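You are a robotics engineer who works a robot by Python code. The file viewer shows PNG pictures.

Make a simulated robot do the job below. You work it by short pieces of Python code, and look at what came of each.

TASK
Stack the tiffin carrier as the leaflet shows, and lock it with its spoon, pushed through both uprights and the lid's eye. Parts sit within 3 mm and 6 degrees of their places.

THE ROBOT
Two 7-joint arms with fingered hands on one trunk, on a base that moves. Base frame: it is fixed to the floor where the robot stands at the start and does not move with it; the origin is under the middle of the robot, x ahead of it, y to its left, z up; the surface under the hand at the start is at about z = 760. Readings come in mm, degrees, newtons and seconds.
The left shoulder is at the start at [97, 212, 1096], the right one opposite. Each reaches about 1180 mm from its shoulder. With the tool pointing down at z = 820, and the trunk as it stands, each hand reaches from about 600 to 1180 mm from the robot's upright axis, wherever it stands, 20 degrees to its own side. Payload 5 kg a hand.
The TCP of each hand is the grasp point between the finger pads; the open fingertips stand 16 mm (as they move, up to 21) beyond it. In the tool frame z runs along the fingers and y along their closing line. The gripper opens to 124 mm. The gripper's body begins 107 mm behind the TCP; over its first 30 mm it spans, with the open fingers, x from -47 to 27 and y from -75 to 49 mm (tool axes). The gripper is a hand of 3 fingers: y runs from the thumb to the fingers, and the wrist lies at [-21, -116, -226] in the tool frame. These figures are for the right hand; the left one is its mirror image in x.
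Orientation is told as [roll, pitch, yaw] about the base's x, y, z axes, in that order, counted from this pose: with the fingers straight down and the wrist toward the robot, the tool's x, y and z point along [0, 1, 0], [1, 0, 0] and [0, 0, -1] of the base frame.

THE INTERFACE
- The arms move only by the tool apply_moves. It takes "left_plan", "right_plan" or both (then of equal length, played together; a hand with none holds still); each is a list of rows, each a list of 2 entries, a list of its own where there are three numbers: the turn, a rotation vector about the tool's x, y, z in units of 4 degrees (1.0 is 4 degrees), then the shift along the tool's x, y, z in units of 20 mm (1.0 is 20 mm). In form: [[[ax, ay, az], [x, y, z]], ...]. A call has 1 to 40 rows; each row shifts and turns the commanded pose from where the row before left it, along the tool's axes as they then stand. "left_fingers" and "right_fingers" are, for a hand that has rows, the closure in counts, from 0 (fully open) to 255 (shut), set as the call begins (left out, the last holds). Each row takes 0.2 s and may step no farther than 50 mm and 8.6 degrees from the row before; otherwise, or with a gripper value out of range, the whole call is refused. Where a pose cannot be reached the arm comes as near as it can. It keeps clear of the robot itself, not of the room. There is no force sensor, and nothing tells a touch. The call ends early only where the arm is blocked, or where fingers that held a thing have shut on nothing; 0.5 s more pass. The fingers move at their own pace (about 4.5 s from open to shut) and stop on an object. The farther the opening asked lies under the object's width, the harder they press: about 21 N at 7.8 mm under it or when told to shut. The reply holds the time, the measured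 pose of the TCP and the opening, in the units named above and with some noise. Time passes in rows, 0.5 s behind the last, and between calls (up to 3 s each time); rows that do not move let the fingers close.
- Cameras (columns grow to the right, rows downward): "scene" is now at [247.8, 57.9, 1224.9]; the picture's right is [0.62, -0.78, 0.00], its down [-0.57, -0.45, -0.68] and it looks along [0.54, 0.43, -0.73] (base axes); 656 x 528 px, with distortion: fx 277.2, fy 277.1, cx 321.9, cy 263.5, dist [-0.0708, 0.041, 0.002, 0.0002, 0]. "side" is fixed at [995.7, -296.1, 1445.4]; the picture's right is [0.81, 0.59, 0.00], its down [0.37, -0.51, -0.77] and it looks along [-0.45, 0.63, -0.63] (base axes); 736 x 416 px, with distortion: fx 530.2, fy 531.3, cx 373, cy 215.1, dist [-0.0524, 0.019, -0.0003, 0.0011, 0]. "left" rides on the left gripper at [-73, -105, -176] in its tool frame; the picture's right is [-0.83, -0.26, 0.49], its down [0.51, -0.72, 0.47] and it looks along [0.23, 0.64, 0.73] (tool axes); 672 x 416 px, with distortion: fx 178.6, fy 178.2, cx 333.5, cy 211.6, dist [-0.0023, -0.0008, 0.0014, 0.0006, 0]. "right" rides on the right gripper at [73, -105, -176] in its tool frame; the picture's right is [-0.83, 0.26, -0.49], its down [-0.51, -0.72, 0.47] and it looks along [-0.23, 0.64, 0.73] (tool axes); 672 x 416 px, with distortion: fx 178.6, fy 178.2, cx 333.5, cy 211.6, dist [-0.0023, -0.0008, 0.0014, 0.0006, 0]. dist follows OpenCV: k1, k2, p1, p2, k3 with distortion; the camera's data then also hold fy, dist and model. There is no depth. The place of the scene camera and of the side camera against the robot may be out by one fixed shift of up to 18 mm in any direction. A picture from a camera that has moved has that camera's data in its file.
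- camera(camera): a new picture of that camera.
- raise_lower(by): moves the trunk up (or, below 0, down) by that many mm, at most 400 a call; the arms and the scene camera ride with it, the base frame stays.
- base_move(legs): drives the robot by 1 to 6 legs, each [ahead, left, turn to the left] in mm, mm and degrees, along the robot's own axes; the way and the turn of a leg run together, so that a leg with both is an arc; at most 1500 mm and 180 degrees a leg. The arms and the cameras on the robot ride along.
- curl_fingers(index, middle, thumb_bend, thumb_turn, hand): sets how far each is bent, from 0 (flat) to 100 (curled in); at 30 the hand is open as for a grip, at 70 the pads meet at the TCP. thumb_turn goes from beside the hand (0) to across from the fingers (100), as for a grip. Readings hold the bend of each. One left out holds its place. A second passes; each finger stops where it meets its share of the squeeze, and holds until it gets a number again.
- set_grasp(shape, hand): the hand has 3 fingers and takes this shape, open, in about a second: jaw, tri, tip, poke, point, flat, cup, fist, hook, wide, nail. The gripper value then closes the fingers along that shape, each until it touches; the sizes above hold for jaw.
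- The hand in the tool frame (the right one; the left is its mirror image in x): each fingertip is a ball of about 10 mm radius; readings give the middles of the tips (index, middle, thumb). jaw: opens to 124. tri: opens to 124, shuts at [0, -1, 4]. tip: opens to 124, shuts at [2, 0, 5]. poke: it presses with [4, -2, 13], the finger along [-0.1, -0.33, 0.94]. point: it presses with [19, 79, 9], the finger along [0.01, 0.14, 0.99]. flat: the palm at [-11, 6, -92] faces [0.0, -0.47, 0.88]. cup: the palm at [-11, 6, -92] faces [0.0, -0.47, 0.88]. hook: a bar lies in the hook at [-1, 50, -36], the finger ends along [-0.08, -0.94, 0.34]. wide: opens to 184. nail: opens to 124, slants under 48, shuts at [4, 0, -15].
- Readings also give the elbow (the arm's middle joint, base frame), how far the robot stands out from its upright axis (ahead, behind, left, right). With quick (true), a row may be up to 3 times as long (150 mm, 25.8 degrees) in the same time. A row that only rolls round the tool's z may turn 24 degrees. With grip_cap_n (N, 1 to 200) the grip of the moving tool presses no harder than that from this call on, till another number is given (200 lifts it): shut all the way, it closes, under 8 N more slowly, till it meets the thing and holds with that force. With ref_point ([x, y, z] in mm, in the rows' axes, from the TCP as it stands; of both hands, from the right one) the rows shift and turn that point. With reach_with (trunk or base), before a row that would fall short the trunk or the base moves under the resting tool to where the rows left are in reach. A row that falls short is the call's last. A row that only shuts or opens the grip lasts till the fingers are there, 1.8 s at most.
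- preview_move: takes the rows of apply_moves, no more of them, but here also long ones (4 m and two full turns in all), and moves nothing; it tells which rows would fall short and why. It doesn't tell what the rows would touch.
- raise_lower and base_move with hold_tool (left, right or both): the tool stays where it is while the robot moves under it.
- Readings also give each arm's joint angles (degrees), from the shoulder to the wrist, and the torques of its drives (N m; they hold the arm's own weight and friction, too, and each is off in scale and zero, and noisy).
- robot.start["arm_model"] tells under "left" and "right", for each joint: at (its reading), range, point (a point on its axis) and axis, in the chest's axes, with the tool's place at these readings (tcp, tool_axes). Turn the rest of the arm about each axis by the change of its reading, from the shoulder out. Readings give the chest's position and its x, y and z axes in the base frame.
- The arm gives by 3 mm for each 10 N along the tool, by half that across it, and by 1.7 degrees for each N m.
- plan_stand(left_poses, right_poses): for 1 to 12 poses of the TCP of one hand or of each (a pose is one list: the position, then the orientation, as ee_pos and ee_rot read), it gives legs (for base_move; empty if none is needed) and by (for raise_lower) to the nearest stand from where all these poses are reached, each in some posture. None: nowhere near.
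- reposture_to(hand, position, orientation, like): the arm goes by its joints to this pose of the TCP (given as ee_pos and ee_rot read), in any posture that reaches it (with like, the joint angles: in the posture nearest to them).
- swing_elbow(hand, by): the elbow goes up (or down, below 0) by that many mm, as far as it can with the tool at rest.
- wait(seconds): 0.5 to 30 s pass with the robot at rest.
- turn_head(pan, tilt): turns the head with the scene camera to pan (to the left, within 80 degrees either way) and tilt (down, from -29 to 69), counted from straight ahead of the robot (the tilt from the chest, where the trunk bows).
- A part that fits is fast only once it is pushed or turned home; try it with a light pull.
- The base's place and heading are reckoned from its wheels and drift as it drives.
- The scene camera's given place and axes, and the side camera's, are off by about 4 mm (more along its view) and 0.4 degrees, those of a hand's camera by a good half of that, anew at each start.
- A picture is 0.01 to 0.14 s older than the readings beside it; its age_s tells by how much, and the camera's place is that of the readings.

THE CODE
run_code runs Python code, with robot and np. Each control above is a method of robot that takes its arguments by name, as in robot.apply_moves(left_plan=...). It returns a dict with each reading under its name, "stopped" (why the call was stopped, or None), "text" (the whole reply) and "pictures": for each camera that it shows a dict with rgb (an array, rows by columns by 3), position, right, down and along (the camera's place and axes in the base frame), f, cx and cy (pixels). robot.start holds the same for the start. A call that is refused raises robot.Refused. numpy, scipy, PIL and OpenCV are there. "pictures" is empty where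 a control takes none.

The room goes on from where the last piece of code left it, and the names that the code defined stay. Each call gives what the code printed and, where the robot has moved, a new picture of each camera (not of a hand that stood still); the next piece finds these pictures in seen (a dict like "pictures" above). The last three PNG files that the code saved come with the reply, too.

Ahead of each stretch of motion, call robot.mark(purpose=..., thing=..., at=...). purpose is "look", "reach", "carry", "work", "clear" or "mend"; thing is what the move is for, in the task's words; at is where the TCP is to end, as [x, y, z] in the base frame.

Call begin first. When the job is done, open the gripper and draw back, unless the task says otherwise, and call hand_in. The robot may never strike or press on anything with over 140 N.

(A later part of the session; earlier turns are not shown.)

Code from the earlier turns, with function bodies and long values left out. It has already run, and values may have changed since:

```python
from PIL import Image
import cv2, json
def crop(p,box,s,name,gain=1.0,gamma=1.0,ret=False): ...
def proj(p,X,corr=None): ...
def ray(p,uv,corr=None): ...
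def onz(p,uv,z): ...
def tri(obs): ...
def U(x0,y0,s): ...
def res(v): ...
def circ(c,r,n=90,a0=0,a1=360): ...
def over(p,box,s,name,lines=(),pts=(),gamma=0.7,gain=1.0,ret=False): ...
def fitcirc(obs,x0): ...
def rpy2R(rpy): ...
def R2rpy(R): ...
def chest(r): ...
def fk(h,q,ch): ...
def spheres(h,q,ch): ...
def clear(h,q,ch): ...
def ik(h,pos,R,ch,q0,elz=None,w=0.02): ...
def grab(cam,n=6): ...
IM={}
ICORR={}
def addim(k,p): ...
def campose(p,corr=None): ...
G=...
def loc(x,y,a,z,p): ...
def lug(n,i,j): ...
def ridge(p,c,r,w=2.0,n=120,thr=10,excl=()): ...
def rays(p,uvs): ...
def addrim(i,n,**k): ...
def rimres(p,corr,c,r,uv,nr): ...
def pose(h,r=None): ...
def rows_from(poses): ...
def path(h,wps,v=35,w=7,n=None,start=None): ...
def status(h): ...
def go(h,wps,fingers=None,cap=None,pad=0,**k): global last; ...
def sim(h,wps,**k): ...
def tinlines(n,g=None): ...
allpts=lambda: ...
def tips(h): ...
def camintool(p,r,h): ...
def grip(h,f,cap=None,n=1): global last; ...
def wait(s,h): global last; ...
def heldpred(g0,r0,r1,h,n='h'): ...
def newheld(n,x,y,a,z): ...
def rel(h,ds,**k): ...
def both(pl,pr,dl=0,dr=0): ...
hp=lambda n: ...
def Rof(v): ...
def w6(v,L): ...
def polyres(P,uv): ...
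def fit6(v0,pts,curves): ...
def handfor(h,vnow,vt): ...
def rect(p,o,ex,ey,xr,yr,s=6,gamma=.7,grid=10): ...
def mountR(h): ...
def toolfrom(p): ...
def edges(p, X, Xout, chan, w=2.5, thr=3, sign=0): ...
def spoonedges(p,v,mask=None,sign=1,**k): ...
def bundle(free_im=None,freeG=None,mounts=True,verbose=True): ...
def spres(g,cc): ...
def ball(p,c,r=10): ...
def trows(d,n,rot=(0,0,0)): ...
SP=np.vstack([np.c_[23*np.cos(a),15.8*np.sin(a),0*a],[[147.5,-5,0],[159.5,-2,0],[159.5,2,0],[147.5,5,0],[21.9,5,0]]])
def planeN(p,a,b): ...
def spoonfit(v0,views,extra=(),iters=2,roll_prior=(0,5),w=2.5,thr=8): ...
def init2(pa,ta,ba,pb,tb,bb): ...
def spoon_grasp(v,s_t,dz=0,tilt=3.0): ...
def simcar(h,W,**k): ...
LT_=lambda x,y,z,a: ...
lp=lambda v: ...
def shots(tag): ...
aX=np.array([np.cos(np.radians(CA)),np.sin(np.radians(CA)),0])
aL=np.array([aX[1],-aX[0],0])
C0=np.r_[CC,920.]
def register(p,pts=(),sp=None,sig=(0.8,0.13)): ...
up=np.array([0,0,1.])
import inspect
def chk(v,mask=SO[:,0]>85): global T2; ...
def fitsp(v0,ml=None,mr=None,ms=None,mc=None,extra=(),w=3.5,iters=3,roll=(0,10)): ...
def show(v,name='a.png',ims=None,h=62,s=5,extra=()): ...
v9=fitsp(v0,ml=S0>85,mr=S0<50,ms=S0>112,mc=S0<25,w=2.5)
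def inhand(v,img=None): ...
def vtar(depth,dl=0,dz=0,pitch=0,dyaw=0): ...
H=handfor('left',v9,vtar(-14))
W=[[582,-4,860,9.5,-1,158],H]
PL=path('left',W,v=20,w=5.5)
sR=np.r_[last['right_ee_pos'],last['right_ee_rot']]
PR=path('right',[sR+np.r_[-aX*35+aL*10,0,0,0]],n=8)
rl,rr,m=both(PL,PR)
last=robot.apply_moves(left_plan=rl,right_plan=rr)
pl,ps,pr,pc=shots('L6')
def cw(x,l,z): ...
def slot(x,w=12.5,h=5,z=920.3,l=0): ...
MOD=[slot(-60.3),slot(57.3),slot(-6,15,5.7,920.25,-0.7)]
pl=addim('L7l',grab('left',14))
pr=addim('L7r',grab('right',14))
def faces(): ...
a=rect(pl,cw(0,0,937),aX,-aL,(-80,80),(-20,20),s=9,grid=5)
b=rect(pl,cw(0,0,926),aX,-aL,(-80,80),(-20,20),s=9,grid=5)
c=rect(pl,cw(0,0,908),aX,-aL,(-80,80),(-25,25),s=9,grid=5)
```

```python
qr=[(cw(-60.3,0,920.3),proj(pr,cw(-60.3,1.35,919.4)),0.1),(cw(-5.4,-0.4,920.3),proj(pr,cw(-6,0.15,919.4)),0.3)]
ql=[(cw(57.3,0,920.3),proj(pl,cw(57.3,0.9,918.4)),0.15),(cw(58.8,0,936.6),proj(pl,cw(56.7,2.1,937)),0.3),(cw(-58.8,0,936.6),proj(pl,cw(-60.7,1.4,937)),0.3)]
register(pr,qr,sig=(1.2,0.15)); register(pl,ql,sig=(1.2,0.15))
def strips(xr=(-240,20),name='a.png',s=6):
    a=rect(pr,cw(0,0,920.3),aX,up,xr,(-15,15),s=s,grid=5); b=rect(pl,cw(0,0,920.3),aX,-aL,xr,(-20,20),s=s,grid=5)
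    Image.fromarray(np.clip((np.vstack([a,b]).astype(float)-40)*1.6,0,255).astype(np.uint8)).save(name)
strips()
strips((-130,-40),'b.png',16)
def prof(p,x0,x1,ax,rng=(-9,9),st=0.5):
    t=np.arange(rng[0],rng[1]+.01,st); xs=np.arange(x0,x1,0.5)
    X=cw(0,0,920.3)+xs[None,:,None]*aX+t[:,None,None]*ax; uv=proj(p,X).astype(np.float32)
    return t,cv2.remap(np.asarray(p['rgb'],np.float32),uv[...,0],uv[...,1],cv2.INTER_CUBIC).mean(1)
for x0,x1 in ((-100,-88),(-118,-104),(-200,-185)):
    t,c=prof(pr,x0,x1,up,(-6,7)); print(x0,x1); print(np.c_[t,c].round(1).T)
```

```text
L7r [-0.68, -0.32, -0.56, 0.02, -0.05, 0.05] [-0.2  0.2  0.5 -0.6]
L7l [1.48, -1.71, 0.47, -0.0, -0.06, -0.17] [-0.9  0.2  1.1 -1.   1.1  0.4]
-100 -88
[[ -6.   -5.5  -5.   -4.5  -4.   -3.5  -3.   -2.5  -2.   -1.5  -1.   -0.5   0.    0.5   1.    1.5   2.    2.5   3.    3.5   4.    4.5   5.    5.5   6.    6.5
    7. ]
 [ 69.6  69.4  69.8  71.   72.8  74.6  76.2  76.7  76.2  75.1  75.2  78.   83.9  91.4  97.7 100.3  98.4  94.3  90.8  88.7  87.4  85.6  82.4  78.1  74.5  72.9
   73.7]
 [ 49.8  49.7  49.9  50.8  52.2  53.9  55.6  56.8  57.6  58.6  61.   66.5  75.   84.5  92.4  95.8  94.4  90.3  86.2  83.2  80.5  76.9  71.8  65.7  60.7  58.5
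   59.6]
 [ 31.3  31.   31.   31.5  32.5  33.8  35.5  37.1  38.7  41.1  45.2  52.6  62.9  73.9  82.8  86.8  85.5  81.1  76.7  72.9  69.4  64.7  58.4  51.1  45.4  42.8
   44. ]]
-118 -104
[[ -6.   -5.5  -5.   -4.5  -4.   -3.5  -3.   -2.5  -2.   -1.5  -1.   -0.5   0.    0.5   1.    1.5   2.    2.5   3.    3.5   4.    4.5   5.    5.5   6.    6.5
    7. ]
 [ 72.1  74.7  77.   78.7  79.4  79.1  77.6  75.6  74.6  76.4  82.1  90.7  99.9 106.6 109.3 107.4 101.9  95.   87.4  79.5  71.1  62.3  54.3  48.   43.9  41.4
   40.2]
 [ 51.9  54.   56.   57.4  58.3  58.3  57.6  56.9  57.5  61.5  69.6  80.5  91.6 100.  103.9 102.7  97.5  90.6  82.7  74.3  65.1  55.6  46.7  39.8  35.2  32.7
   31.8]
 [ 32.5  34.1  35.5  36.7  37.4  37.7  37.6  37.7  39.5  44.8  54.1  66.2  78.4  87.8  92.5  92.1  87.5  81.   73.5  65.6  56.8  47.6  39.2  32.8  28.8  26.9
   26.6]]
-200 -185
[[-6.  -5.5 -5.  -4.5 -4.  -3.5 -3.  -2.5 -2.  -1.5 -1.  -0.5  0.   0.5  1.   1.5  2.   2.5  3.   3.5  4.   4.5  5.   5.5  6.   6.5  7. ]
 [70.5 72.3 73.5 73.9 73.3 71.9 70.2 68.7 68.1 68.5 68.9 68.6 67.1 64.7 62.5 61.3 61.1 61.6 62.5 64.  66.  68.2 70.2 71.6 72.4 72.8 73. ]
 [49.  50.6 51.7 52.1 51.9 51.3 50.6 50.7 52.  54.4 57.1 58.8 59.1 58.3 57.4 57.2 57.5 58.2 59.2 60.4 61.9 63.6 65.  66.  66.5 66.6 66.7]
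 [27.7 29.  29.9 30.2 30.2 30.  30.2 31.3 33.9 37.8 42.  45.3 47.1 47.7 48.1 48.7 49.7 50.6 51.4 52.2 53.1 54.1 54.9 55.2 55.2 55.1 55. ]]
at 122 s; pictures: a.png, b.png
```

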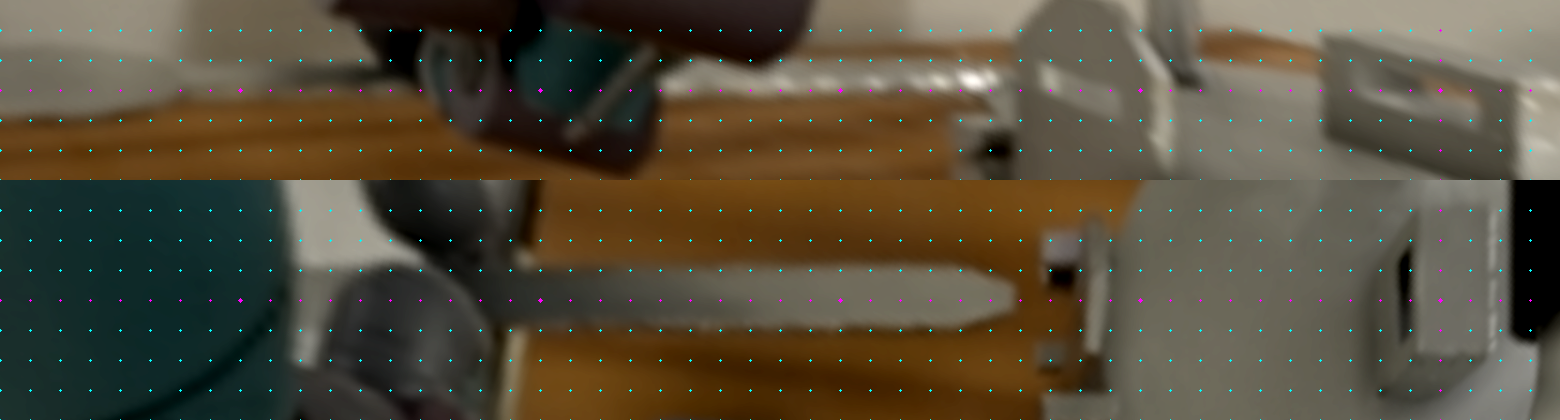

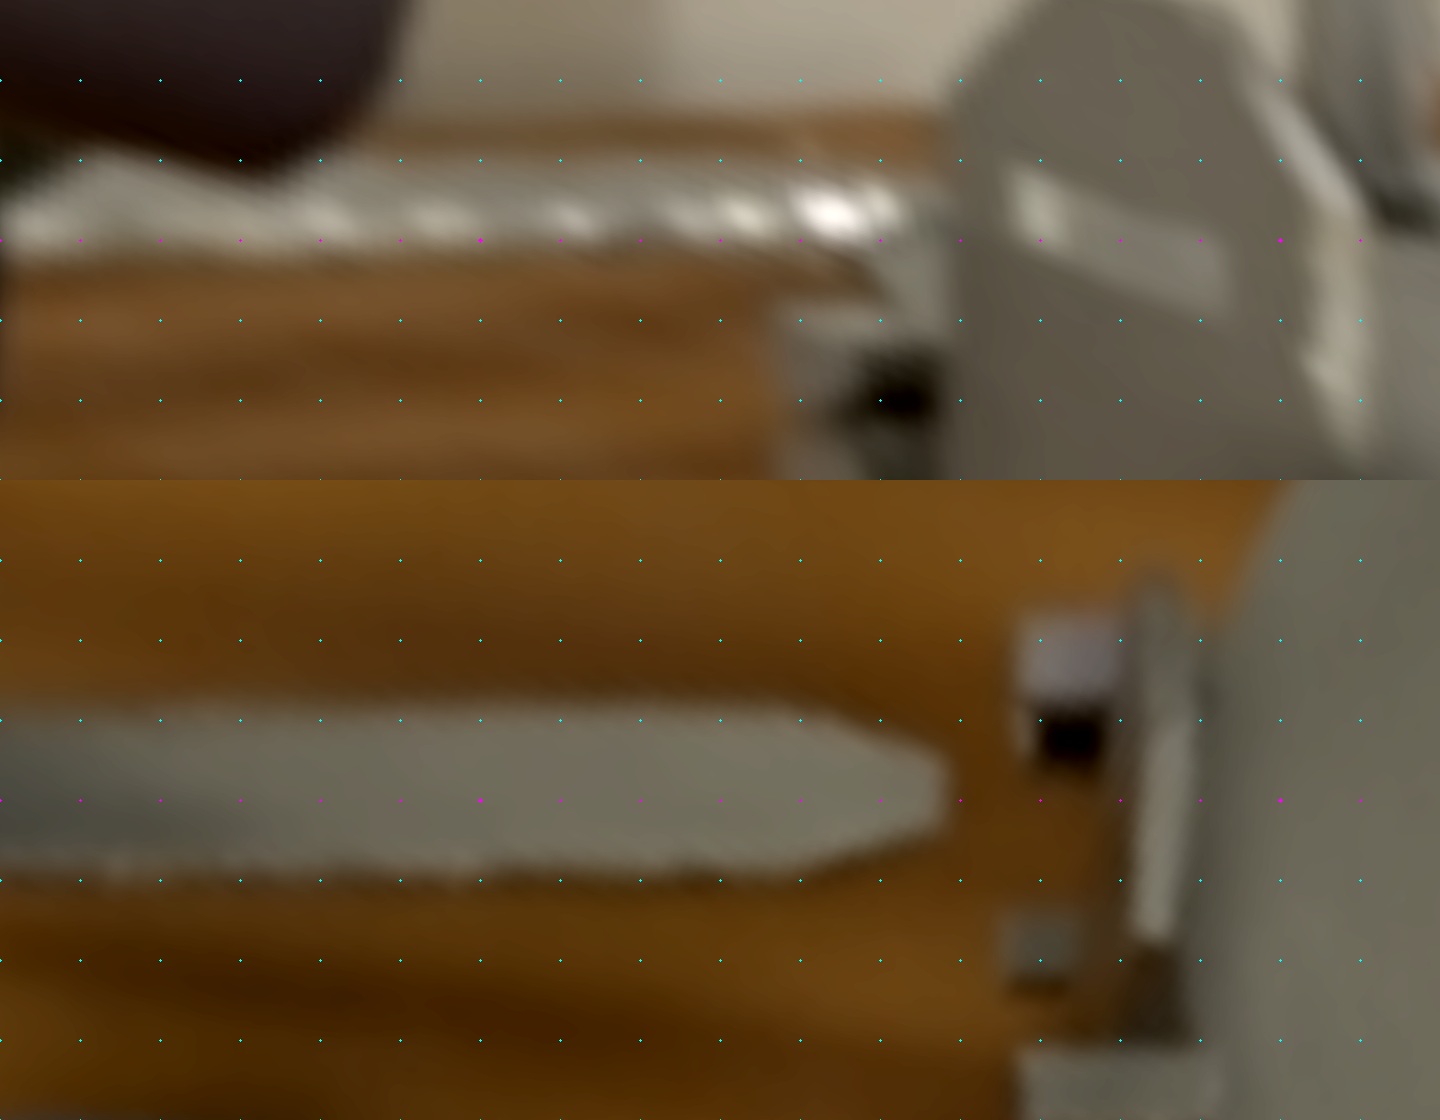

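```python
p,R=pose('left'); d=aX*8.5-aL*0.8+up*-1.3
robot.mark(purpose='work',thing='spoon',at=(p+d).tolist())
rel('left',[np.r_[d,0.45,0,0]],v=4)
cnt=[0]
def look(n=8):
    global pl,pr,ps,pc
    cnt[0]+=1; t='M%d'%cnt[0]
    pl=addim(t+'l',grab('left',n)); ps=addim(t+'s',grab('side',4)); pc=addim(t+'c',grab('scene',4))
    q=grab('right',n)
    for k in ['position','right','down','along']: q[k]=IM['L7r'][k]
    pr=addim(t+'r',q); ICORR[t+'r']=ICORR['L7r'].copy()
def shift(a,b):
    g=lambda x: cv2.GaussianBlur(x.astype(np.float32).mean(2),(0,0),2)
    M=np.eye(2,3,dtype=np.float32); cc,M=cv2.findTransformECC(g(a),g(b),M,cv2.MOTION_TRANSLATION,(3,200,1e-6),None,5); return M[0,2],-M[1,2],cc
def autoreg():
    ref=IM['L7l']; pts=[]
    for o,ex,ey,xr,yr in ((cw(57.3,0,920.3),aL,up,(-13,13),(-7,15)),(cw(0.6,-0.4,926.3),aX,-aL,(-9,5),(-14,14))):
        try:
            dx,dy,cc=shift(rect(ref,o,ex,ey,xr,yr,s=5,grid=0),rect(pl,o,ex,ey,xr,yr,s=5,grid=0)); print('L',round(dx/5,2),round(dy/5,2),round(cc,2))
            if cc>0.8: pts.append((o,proj(pl,o+ex*dx/5+ey*dy/5),0.2))
        except Exception as e: print('fail')
    if pts: register(pl,pts,sig=(1.2,0.1))
    for o,xr,yr in ((cw(-60.3,0,920.3),(-16,12),(5,20)),(cw(-6,0,920.3),(-16,0),(-18,-6))):
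        dx,dy,cc=shift(rect(IM['L7r'],o,aL,up,xr,yr,s=5,grid=0),rect(pr,o,aL,up,xr,yr,s=5,grid=0)); print('R carrier shift',round(dx/5,2),round(dy/5,2),round(cc,2))
look(); autoreg()
strips((-120,-30),'b.png',16); faces()
for x0,x1 in ((-92,-80),(-110,-96),(-192,-177)):
    t,c=prof(pr,x0,x1,up,(-6,5)); print(x0,x1); print(np.c_[t,c[:,2]].round(1).T)
```

```text
stopped: None | t 123.4
left [581.3, -0.7, 912.9] [4.6, 2.5, -145.3] w 1.4 [[-6.2, 9.1, -14.7], [13.1, -3.7, -67.9], [-2.9, -15.5, -15.9]] q [85.7, 28.8, -98.9, 87.5, 115.1, -70.4, -97.0] tq [39.1, -0.67, 15.36, -0.24, 1.27, -0.52, 0.54] el [436.3, 410.5, 1270.4] chest [-8.7, -1.0, 1375.3] clear [107.1 262. ]
L 0.32 -3.52 0.95
fail
M1l [0.05, -2.13, -0.84, 0.03, 0.02, -0.03] [ 0.  -0.2]
R carrier shift 0.18 -0.27 0.96
R carrier shift 0.28 -0.12 0.98
-92 -80
[[-6.  -5.5 -5.  -4.5 -4.  -3.5 -3.  -2.5 -2.  -1.5 -1.  -0.5  0.   0.5  1.   1.5  2.   2.5  3.   3.5  4.   4.5  5. ]
 [34.  33.9 34.  34.3 35.2 37.  41.4 48.9 59.4 70.9 80.7 86.1 86.4 83.2 79.4 76.2 73.4 69.1 62.3 53.6 45.5 40.3 37.9]]
-110 -96
[[-6.  -5.5 -5.  -4.5 -4.  -3.5 -3.  -2.5 -2.  -1.5 -1.  -0.5  0.   0.5  1.   1.5  2.   2.5  3.   3.5  4.   4.5  5. ]
 [32.5 34.2 35.7 37.1 38.9 42.1 47.8 56.9 68.2 79.8 87.6 89.2 84.1 74.1 61.1 47.8 35.7 26.6 21.1 18.5 18.2 18.9 19.9]]
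-192 -177
[[-6.  -5.5 -5.  -4.5 -4.  -3.5 -3.  -2.5 -2.  -1.5 -1.  -0.5  0.   0.5  1.   1.5  2.   2.5  3.   3.5  4.   4.5  5. ]
 [25.5 27.3 29.7 32.5 36.3 41.  45.7 49.4 51.1 51.1 50.4 49.8 49.6 49.6 49.2 48.  46.3 45.1 45.6 47.8 50.5 52.5 53.6]]
at 123 s; pictures: scene, left, side, b.png, a.png
```

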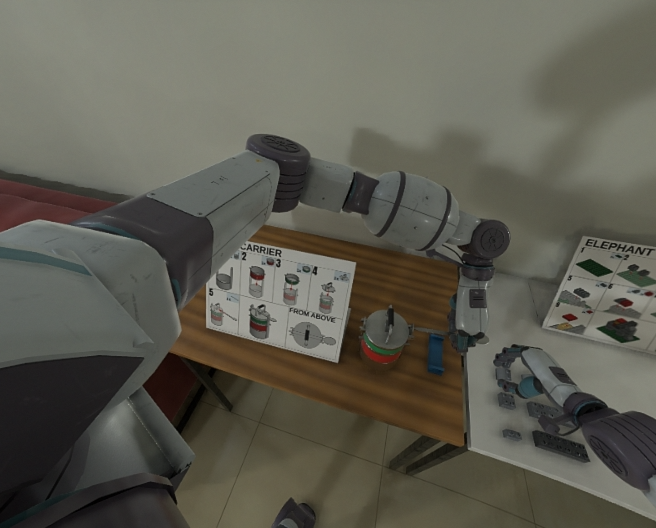

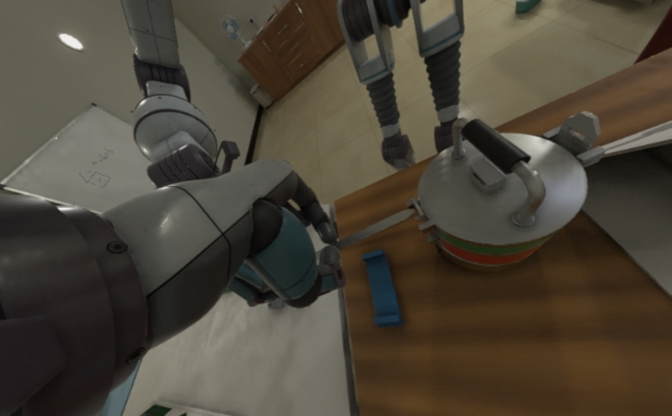

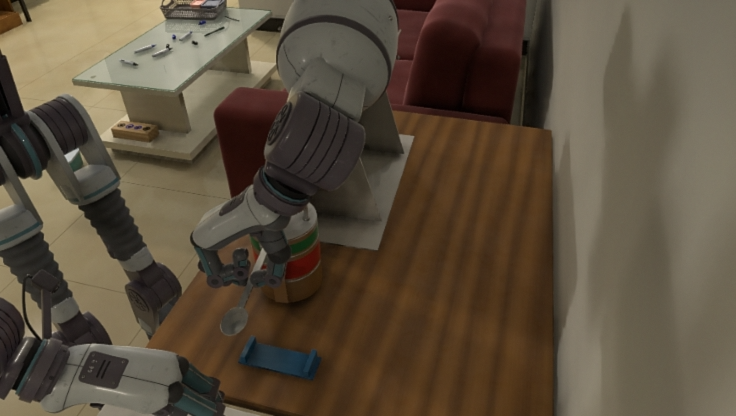

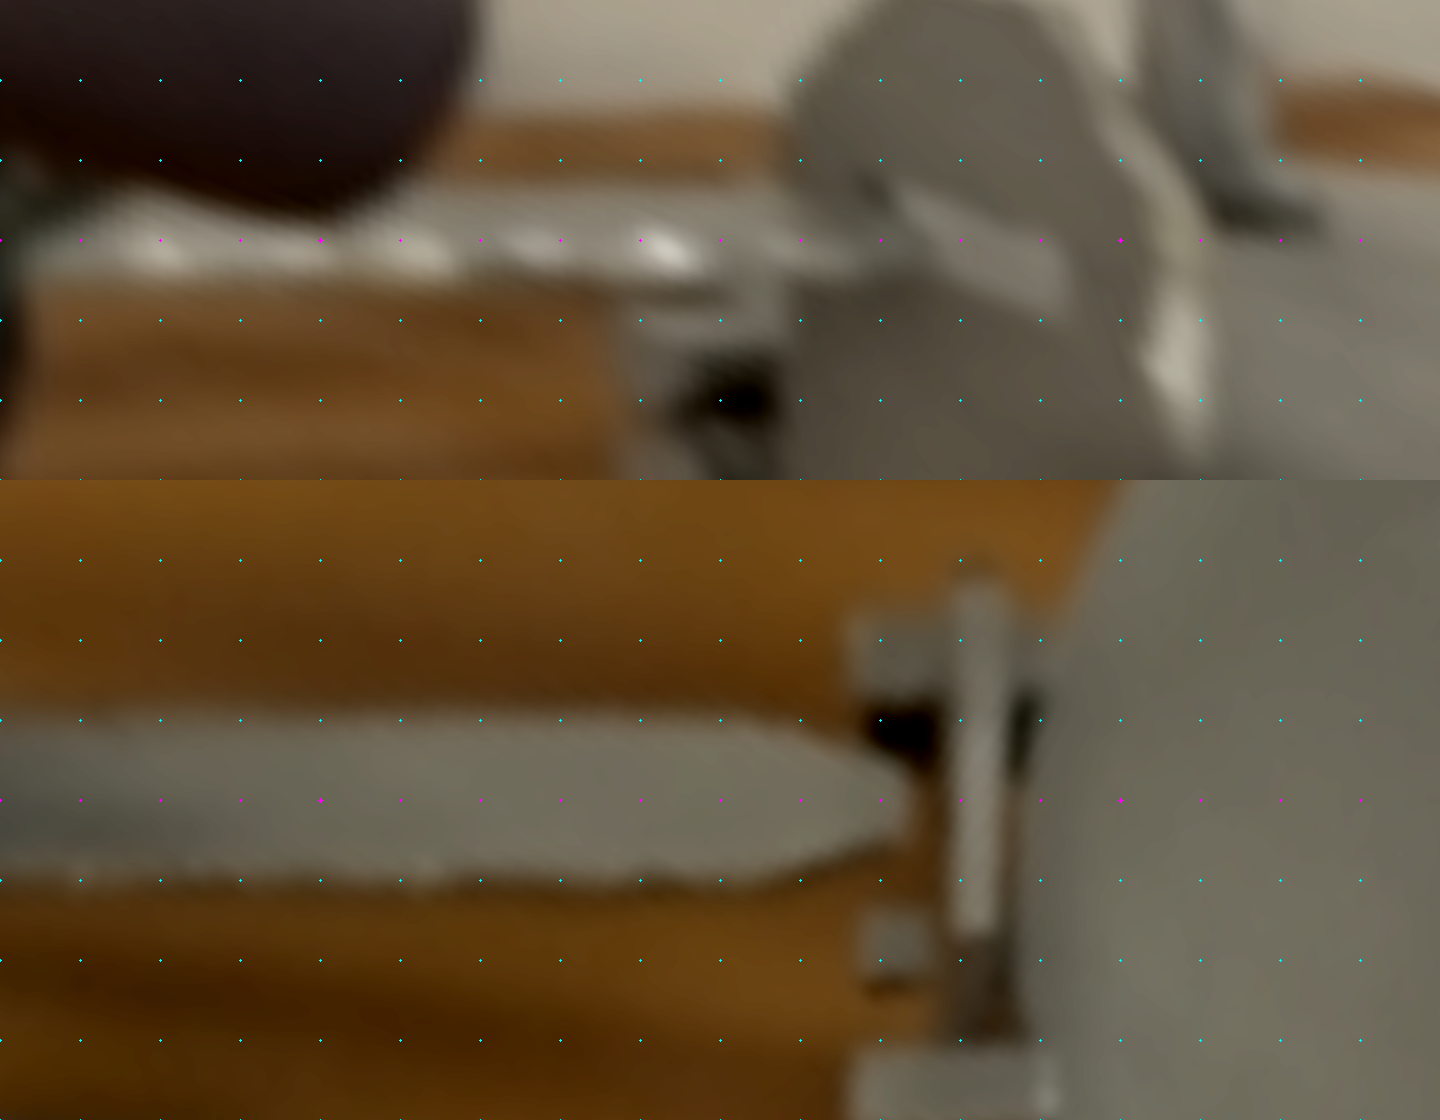

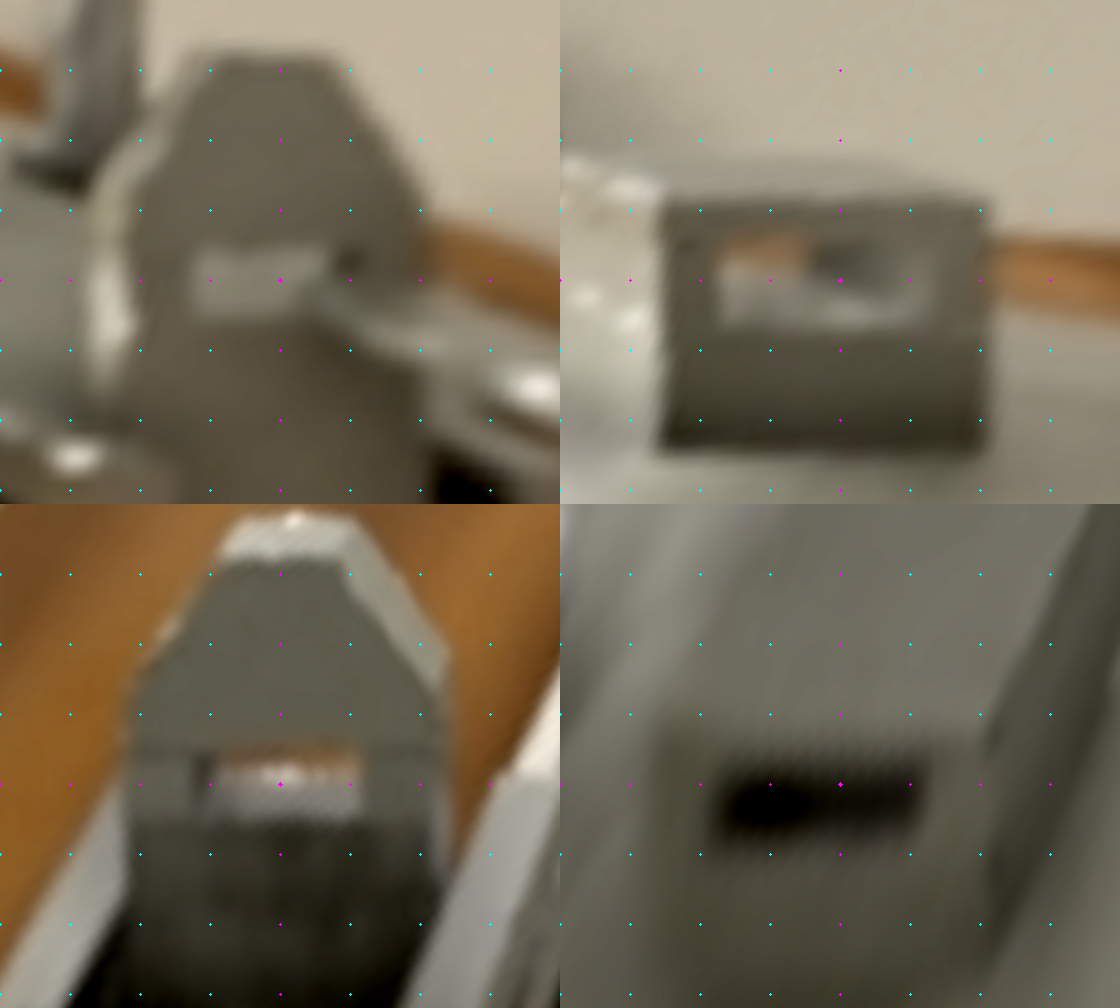

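```python
p,R=pose('left'); d=aX*9-aL*0.3
robot.mark(purpose='work',thing='spoon',at=(p+aX*50).tolist())
rel('left',[np.r_[d,0.15,0,0]],v=4)
look(); autoreg()
strips((-110,-20),'b.png',16)
for x0,x1 in ((-88,-80),(-183,-168)):
    t,c=prof(pr,x0,x1,up,(-6,5)); print(x0,x1); print(np.c_[t,c[:,2]].round(1).T)
```

```text
stopped: None | t 124.7
left [576.5, 8.3, 911.8] [5.0, 2.6, -145.3] w 1.4 [[-6.2, 9.1, -14.7], [13.1, -3.7, -67.9], [-2.9, -15.5, -15.9]] q [85.5, 30.1, -98.7, 89.0, 114.6, -70.0, -97.1] tq [39.27, 0.01, 15.39, 0.37, 1.25, -0.63, 0.55] el [432.1, 422.3, 1271.6] chest [-8.7, -0.9, 1375.3] clear [103.2 264.6]
L -0.88 -1.36 0.84
fail
M2l [0.43, -0.15, -0.63, 0.01, 0.02, -0.0] [ 0. -0.]
R carrier shift 0.24 -0.23 0.97
R carrier shift 0.16 -0.01 1.0
-88 -80
[[-6.  -5.5 -5.  -4.5 -4.  -3.5 -3.  -2.5 -2.  -1.5 -1.  -0.5  0.   0.5  1.   1.5  2.   2.5  3.   3.5  4.   4.5  5. ]
 [38.6 39.  39.6 41.1 44.3 51.5 63.  76.3 87.4 91.8 87.5 76.4 61.6 46.8 35.1 27.6 23.9 22.2 21.7 22.  22.8 23.8 24.8]]
-183 -168
[[-6.  -5.5 -5.  -4.5 -4.  -3.5 -3.  -2.5 -2.  -1.5 -1.  -0.5  0.   0.5  1.   1.5  2.   2.5  3.   3.5  4.   4.5  5. ]
 [25.2 27.  29.8 33.6 38.  42.2 45.8 48.2 49.1 49.4 49.9 50.9 52.  52.3 51.  48.  43.8 40.3 39.9 43.  48.  52.5 55.4]]
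at 125 s; pictures: scene, left, side, b.png
```

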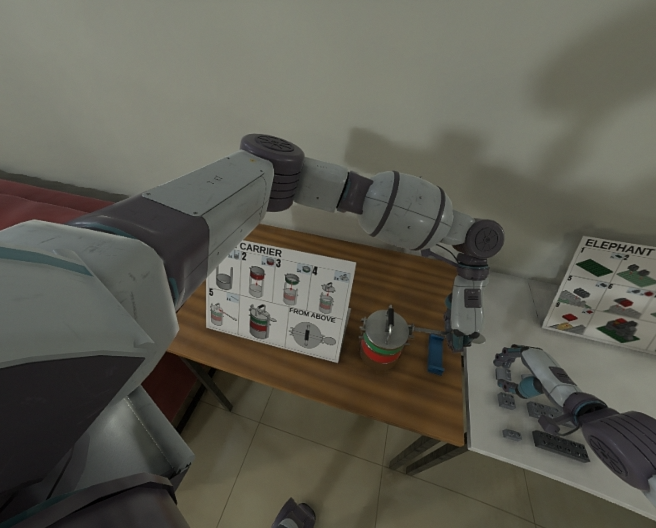

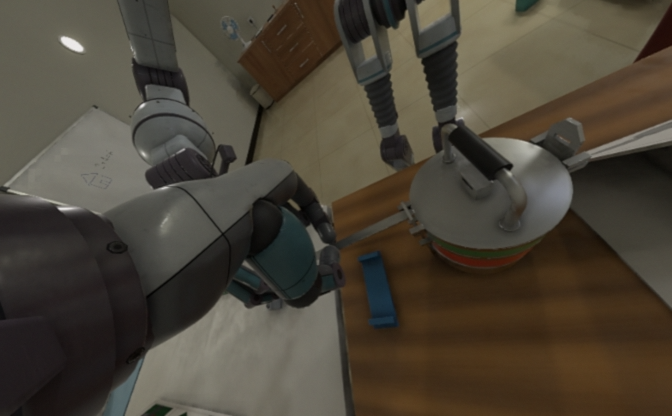

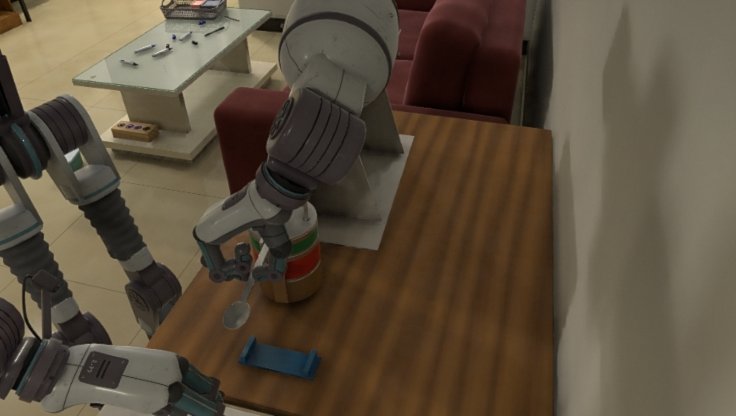

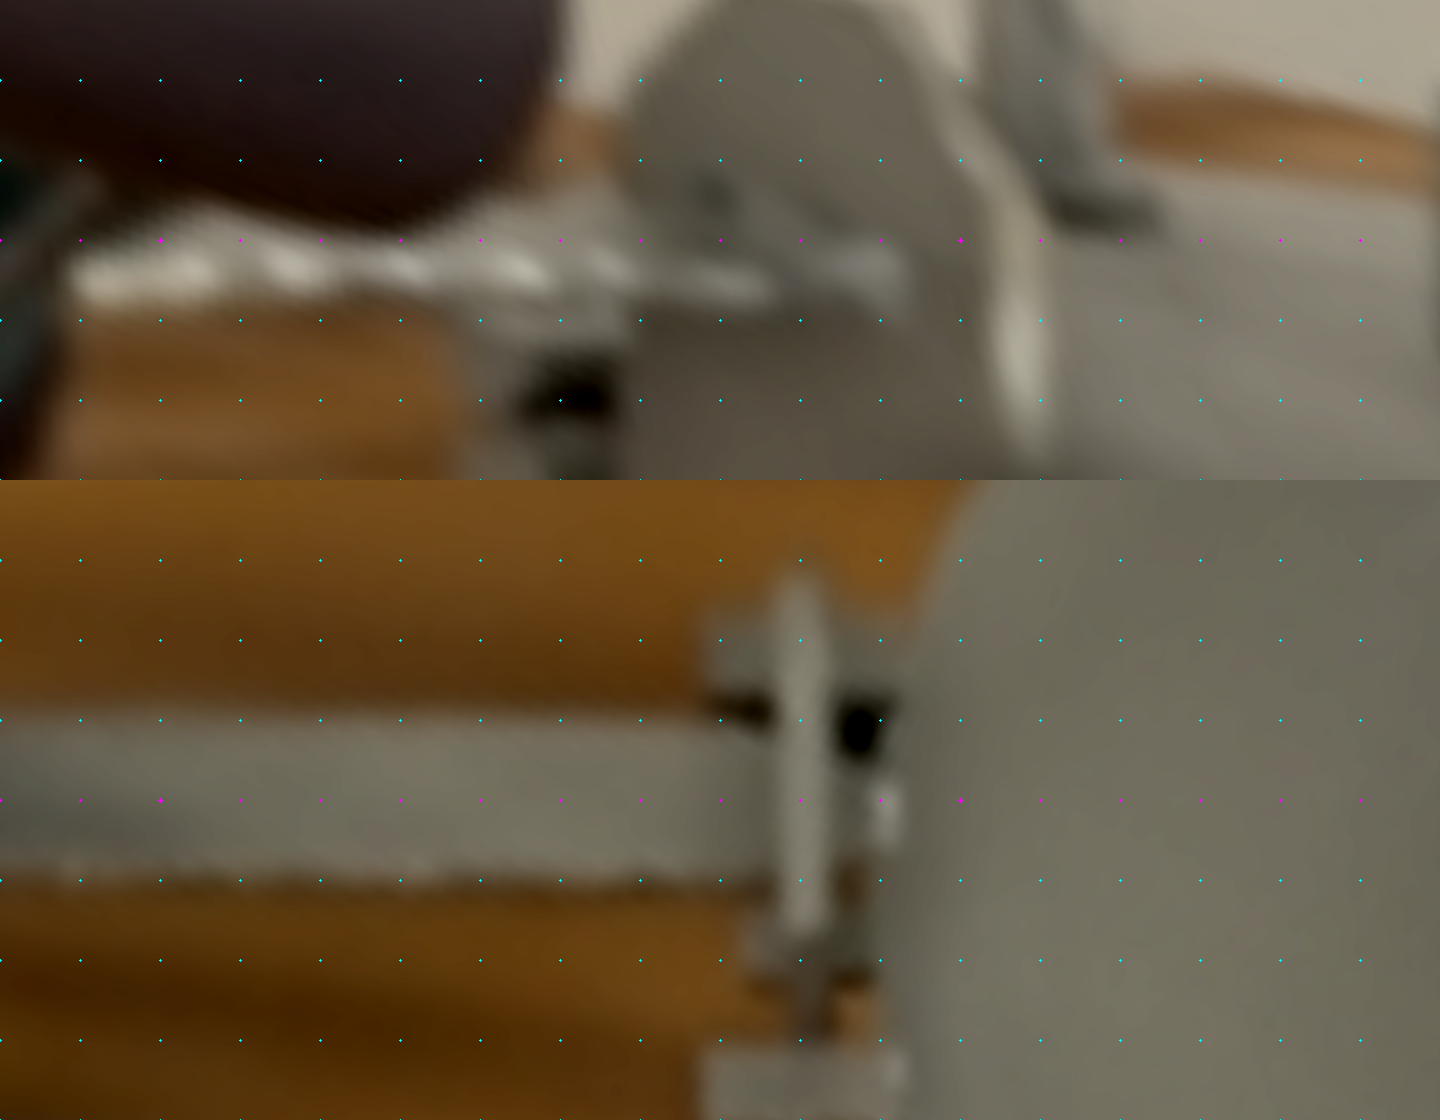

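```python
p,R=pose('left'); d=aX*44-aL*0.2+up*0.8
robot.mark(purpose='work',thing='spoon',at=(p+d).tolist())
rel('left',[np.r_[d,0,0,0]],v=5)
look(); autoreg()
strips((-75,15),'b.png',16); strips((-200,65),'a.png',6)
```

```text
stopped: None | t 127.2
left [555.3, 45.0, 913.3] [5.1, 2.6, -145.3] w 1.4 [[-6.2, 9.1, -14.7], [13.1, -3.7, -67.9], [-2.9, -15.5, -15.9]] q [85.7, 35.2, -99.3, 94.0, 114.0, -69.6, -97.4] tq [36.75, 0.49, 16.04, -0.26, 1.38, -0.58, 0.42] el [411.4, 461.9, 1272.3] chest [-8.5, -1.0, 1375.2] clear [ 96.1 269.6]
L 0.74 -2.87 0.43
fail
Traceback (most recent call last):
  File "code90", line 5, in <module>
    look(); autoreg()
            ~~~~~~~^^
  File "code88", line 25, in autoreg
    dx,dy,cc=shift(rect(IM['L7r'],o,aL,up,xr,yr,s=5,grid=0),rect(pr,o,aL,up,xr,yr,s=5,grid=0)); print('R carrier shift',round(dx/5,2),round(dy/5,2),round(cc,2))
             ~~~~~^^^^^^^^^^^^^^^^^^^^^^^^^^^^^^^^^^^^^^^^^^^^^^^^^^^^^^^^^^^^^^^^^^^^^^^^^^^^
  File "code88", line 15, in shift
    M=np.eye(2,3,dtype=np.float32); cc,M=cv2.findTransformECC(g(a),g(b),M,cv2.MOTION_TRANSLATION,(3,200,1e-6),None,5); return M[0,2],-M[1,2],cc
                                         ~~~~~~~~~~~~~~~~~~~~^^^^^^^^^^^^^^^^^^^^^^^^^^^^^^^^^^^^^^^^^^^^^^^^^^^^^^^^
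cv2.error: OpenCV(4.12.0) /io/opencv/modules/video/src/ecc.cpp:589: error: (-7:Iterations do not converge) The algorithm stopped before its convergence. The correlation is going to be minimized. Images may be uncorrelated or non-overlapped in function 'findTransformECC'
at 127 s; pictures: scene, left, side
```

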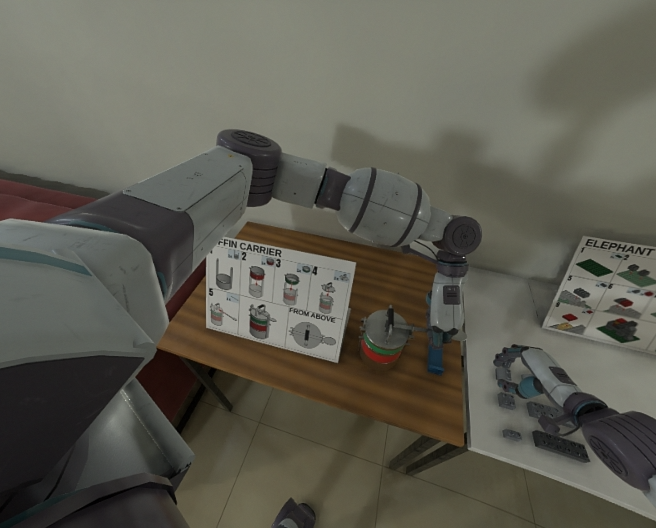

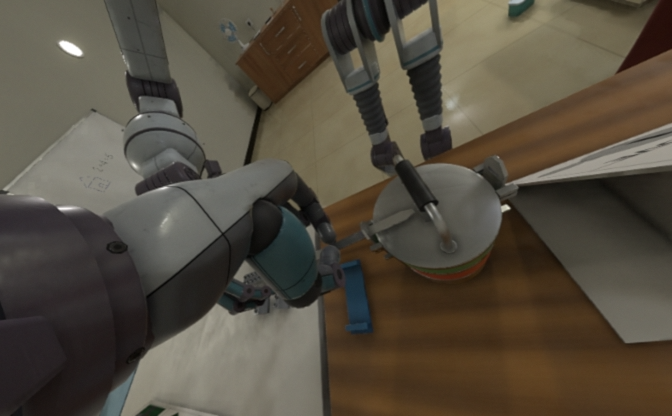

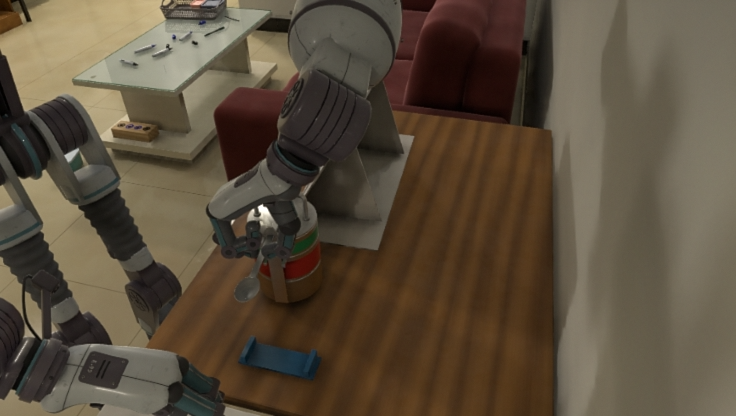

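```python
strips((-75,15),'b.png',16); strips((-130,80),'a.png',7)
crop(pr,(0,0,260,160),6,'c.png',gamma=.7)
def carshift():
    a=IM['L7r']['rgb'][90:200,10:120]; b=pr['rgb'][90:200,10:120]; print('carrier px shift (right cam)',np.round(shift(a,b),2).tolist())
carshift()
```

```text
carrier px shift (right cam) [0.14, -0.09, 0.99]
at 127 s; pictures: b.png, a.png, c.png
```

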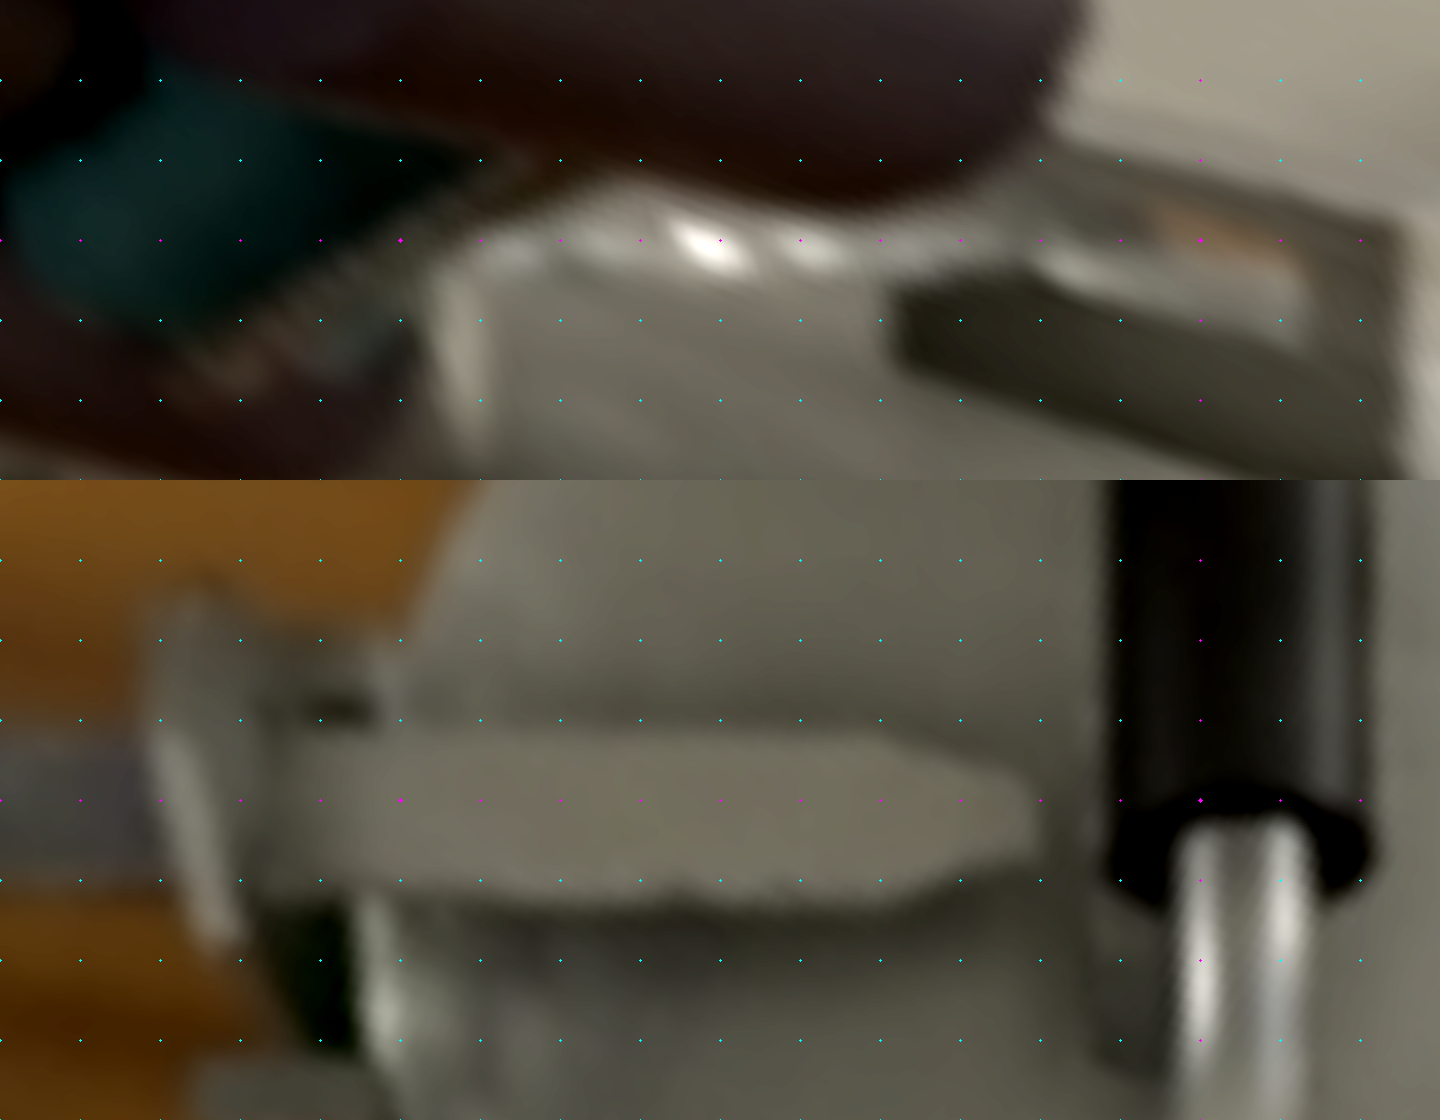

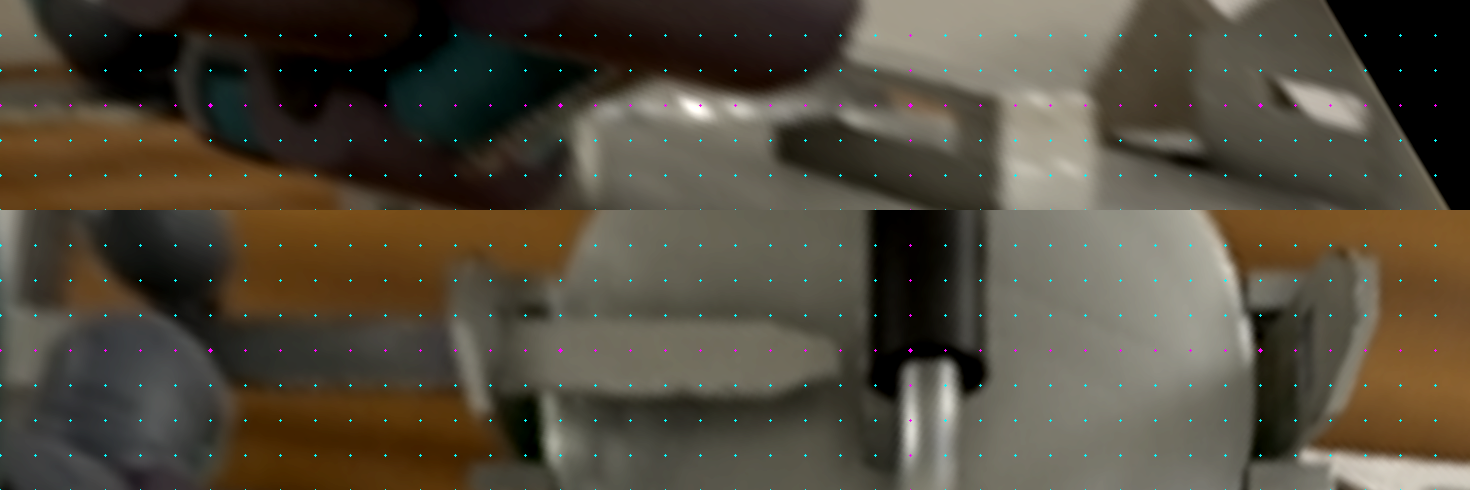

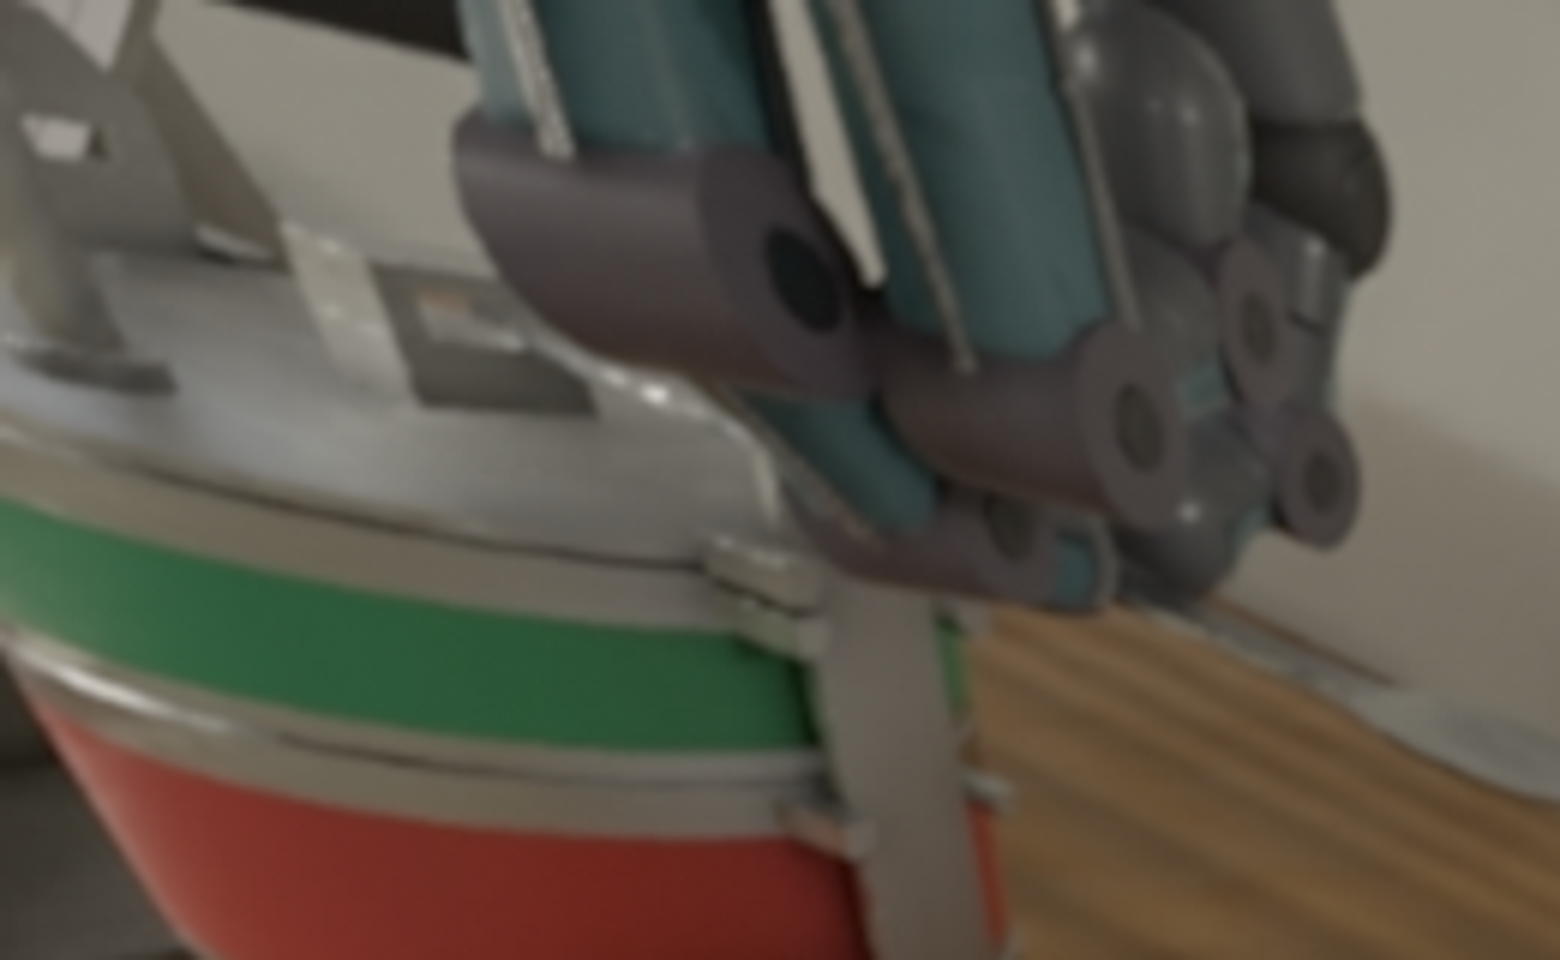

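```python
def tipshift():
    a=IM['M3l']['rgb'][228:250,338:356]; b=pl['rgb'][228:250,338:356]
p,R=pose('left'); d=aX*9-aL*0.5
robot.mark(purpose='work',thing='spoon',at=(p+aX*30).tolist())
rel('left',[np.r_[d,0,0,0]],v=4)
look(); carshift()
strips((-130,80),'a.png',7); crop(pr,(0,0,260,160),6,'c.png',gamma=.7)
```

```text
stopped: None | t 128.7
left [550.8, 53.8, 912.2] [5.0, 2.4, -145.3] w 1.4 [[-6.2, 9.1, -14.7], [13.1, -3.7, -67.9], [-2.9, -15.5, -15.9]] q [86.2, 36.2, -100.2, 95.1, 114.3, -69.0, -97.6] tq [35.89, 0.25, 15.04, 0.24, 1.24, -0.34, 0.49] el [409.1, 468.7, 1275.1] chest [-8.4, -1.0, 1375.1] clear [ 94.6 271.8]
carrier px shift (right cam) [0.04, -0.1, 0.99]
at 129 s; pictures: scene, left, side, a.png, c.png
```

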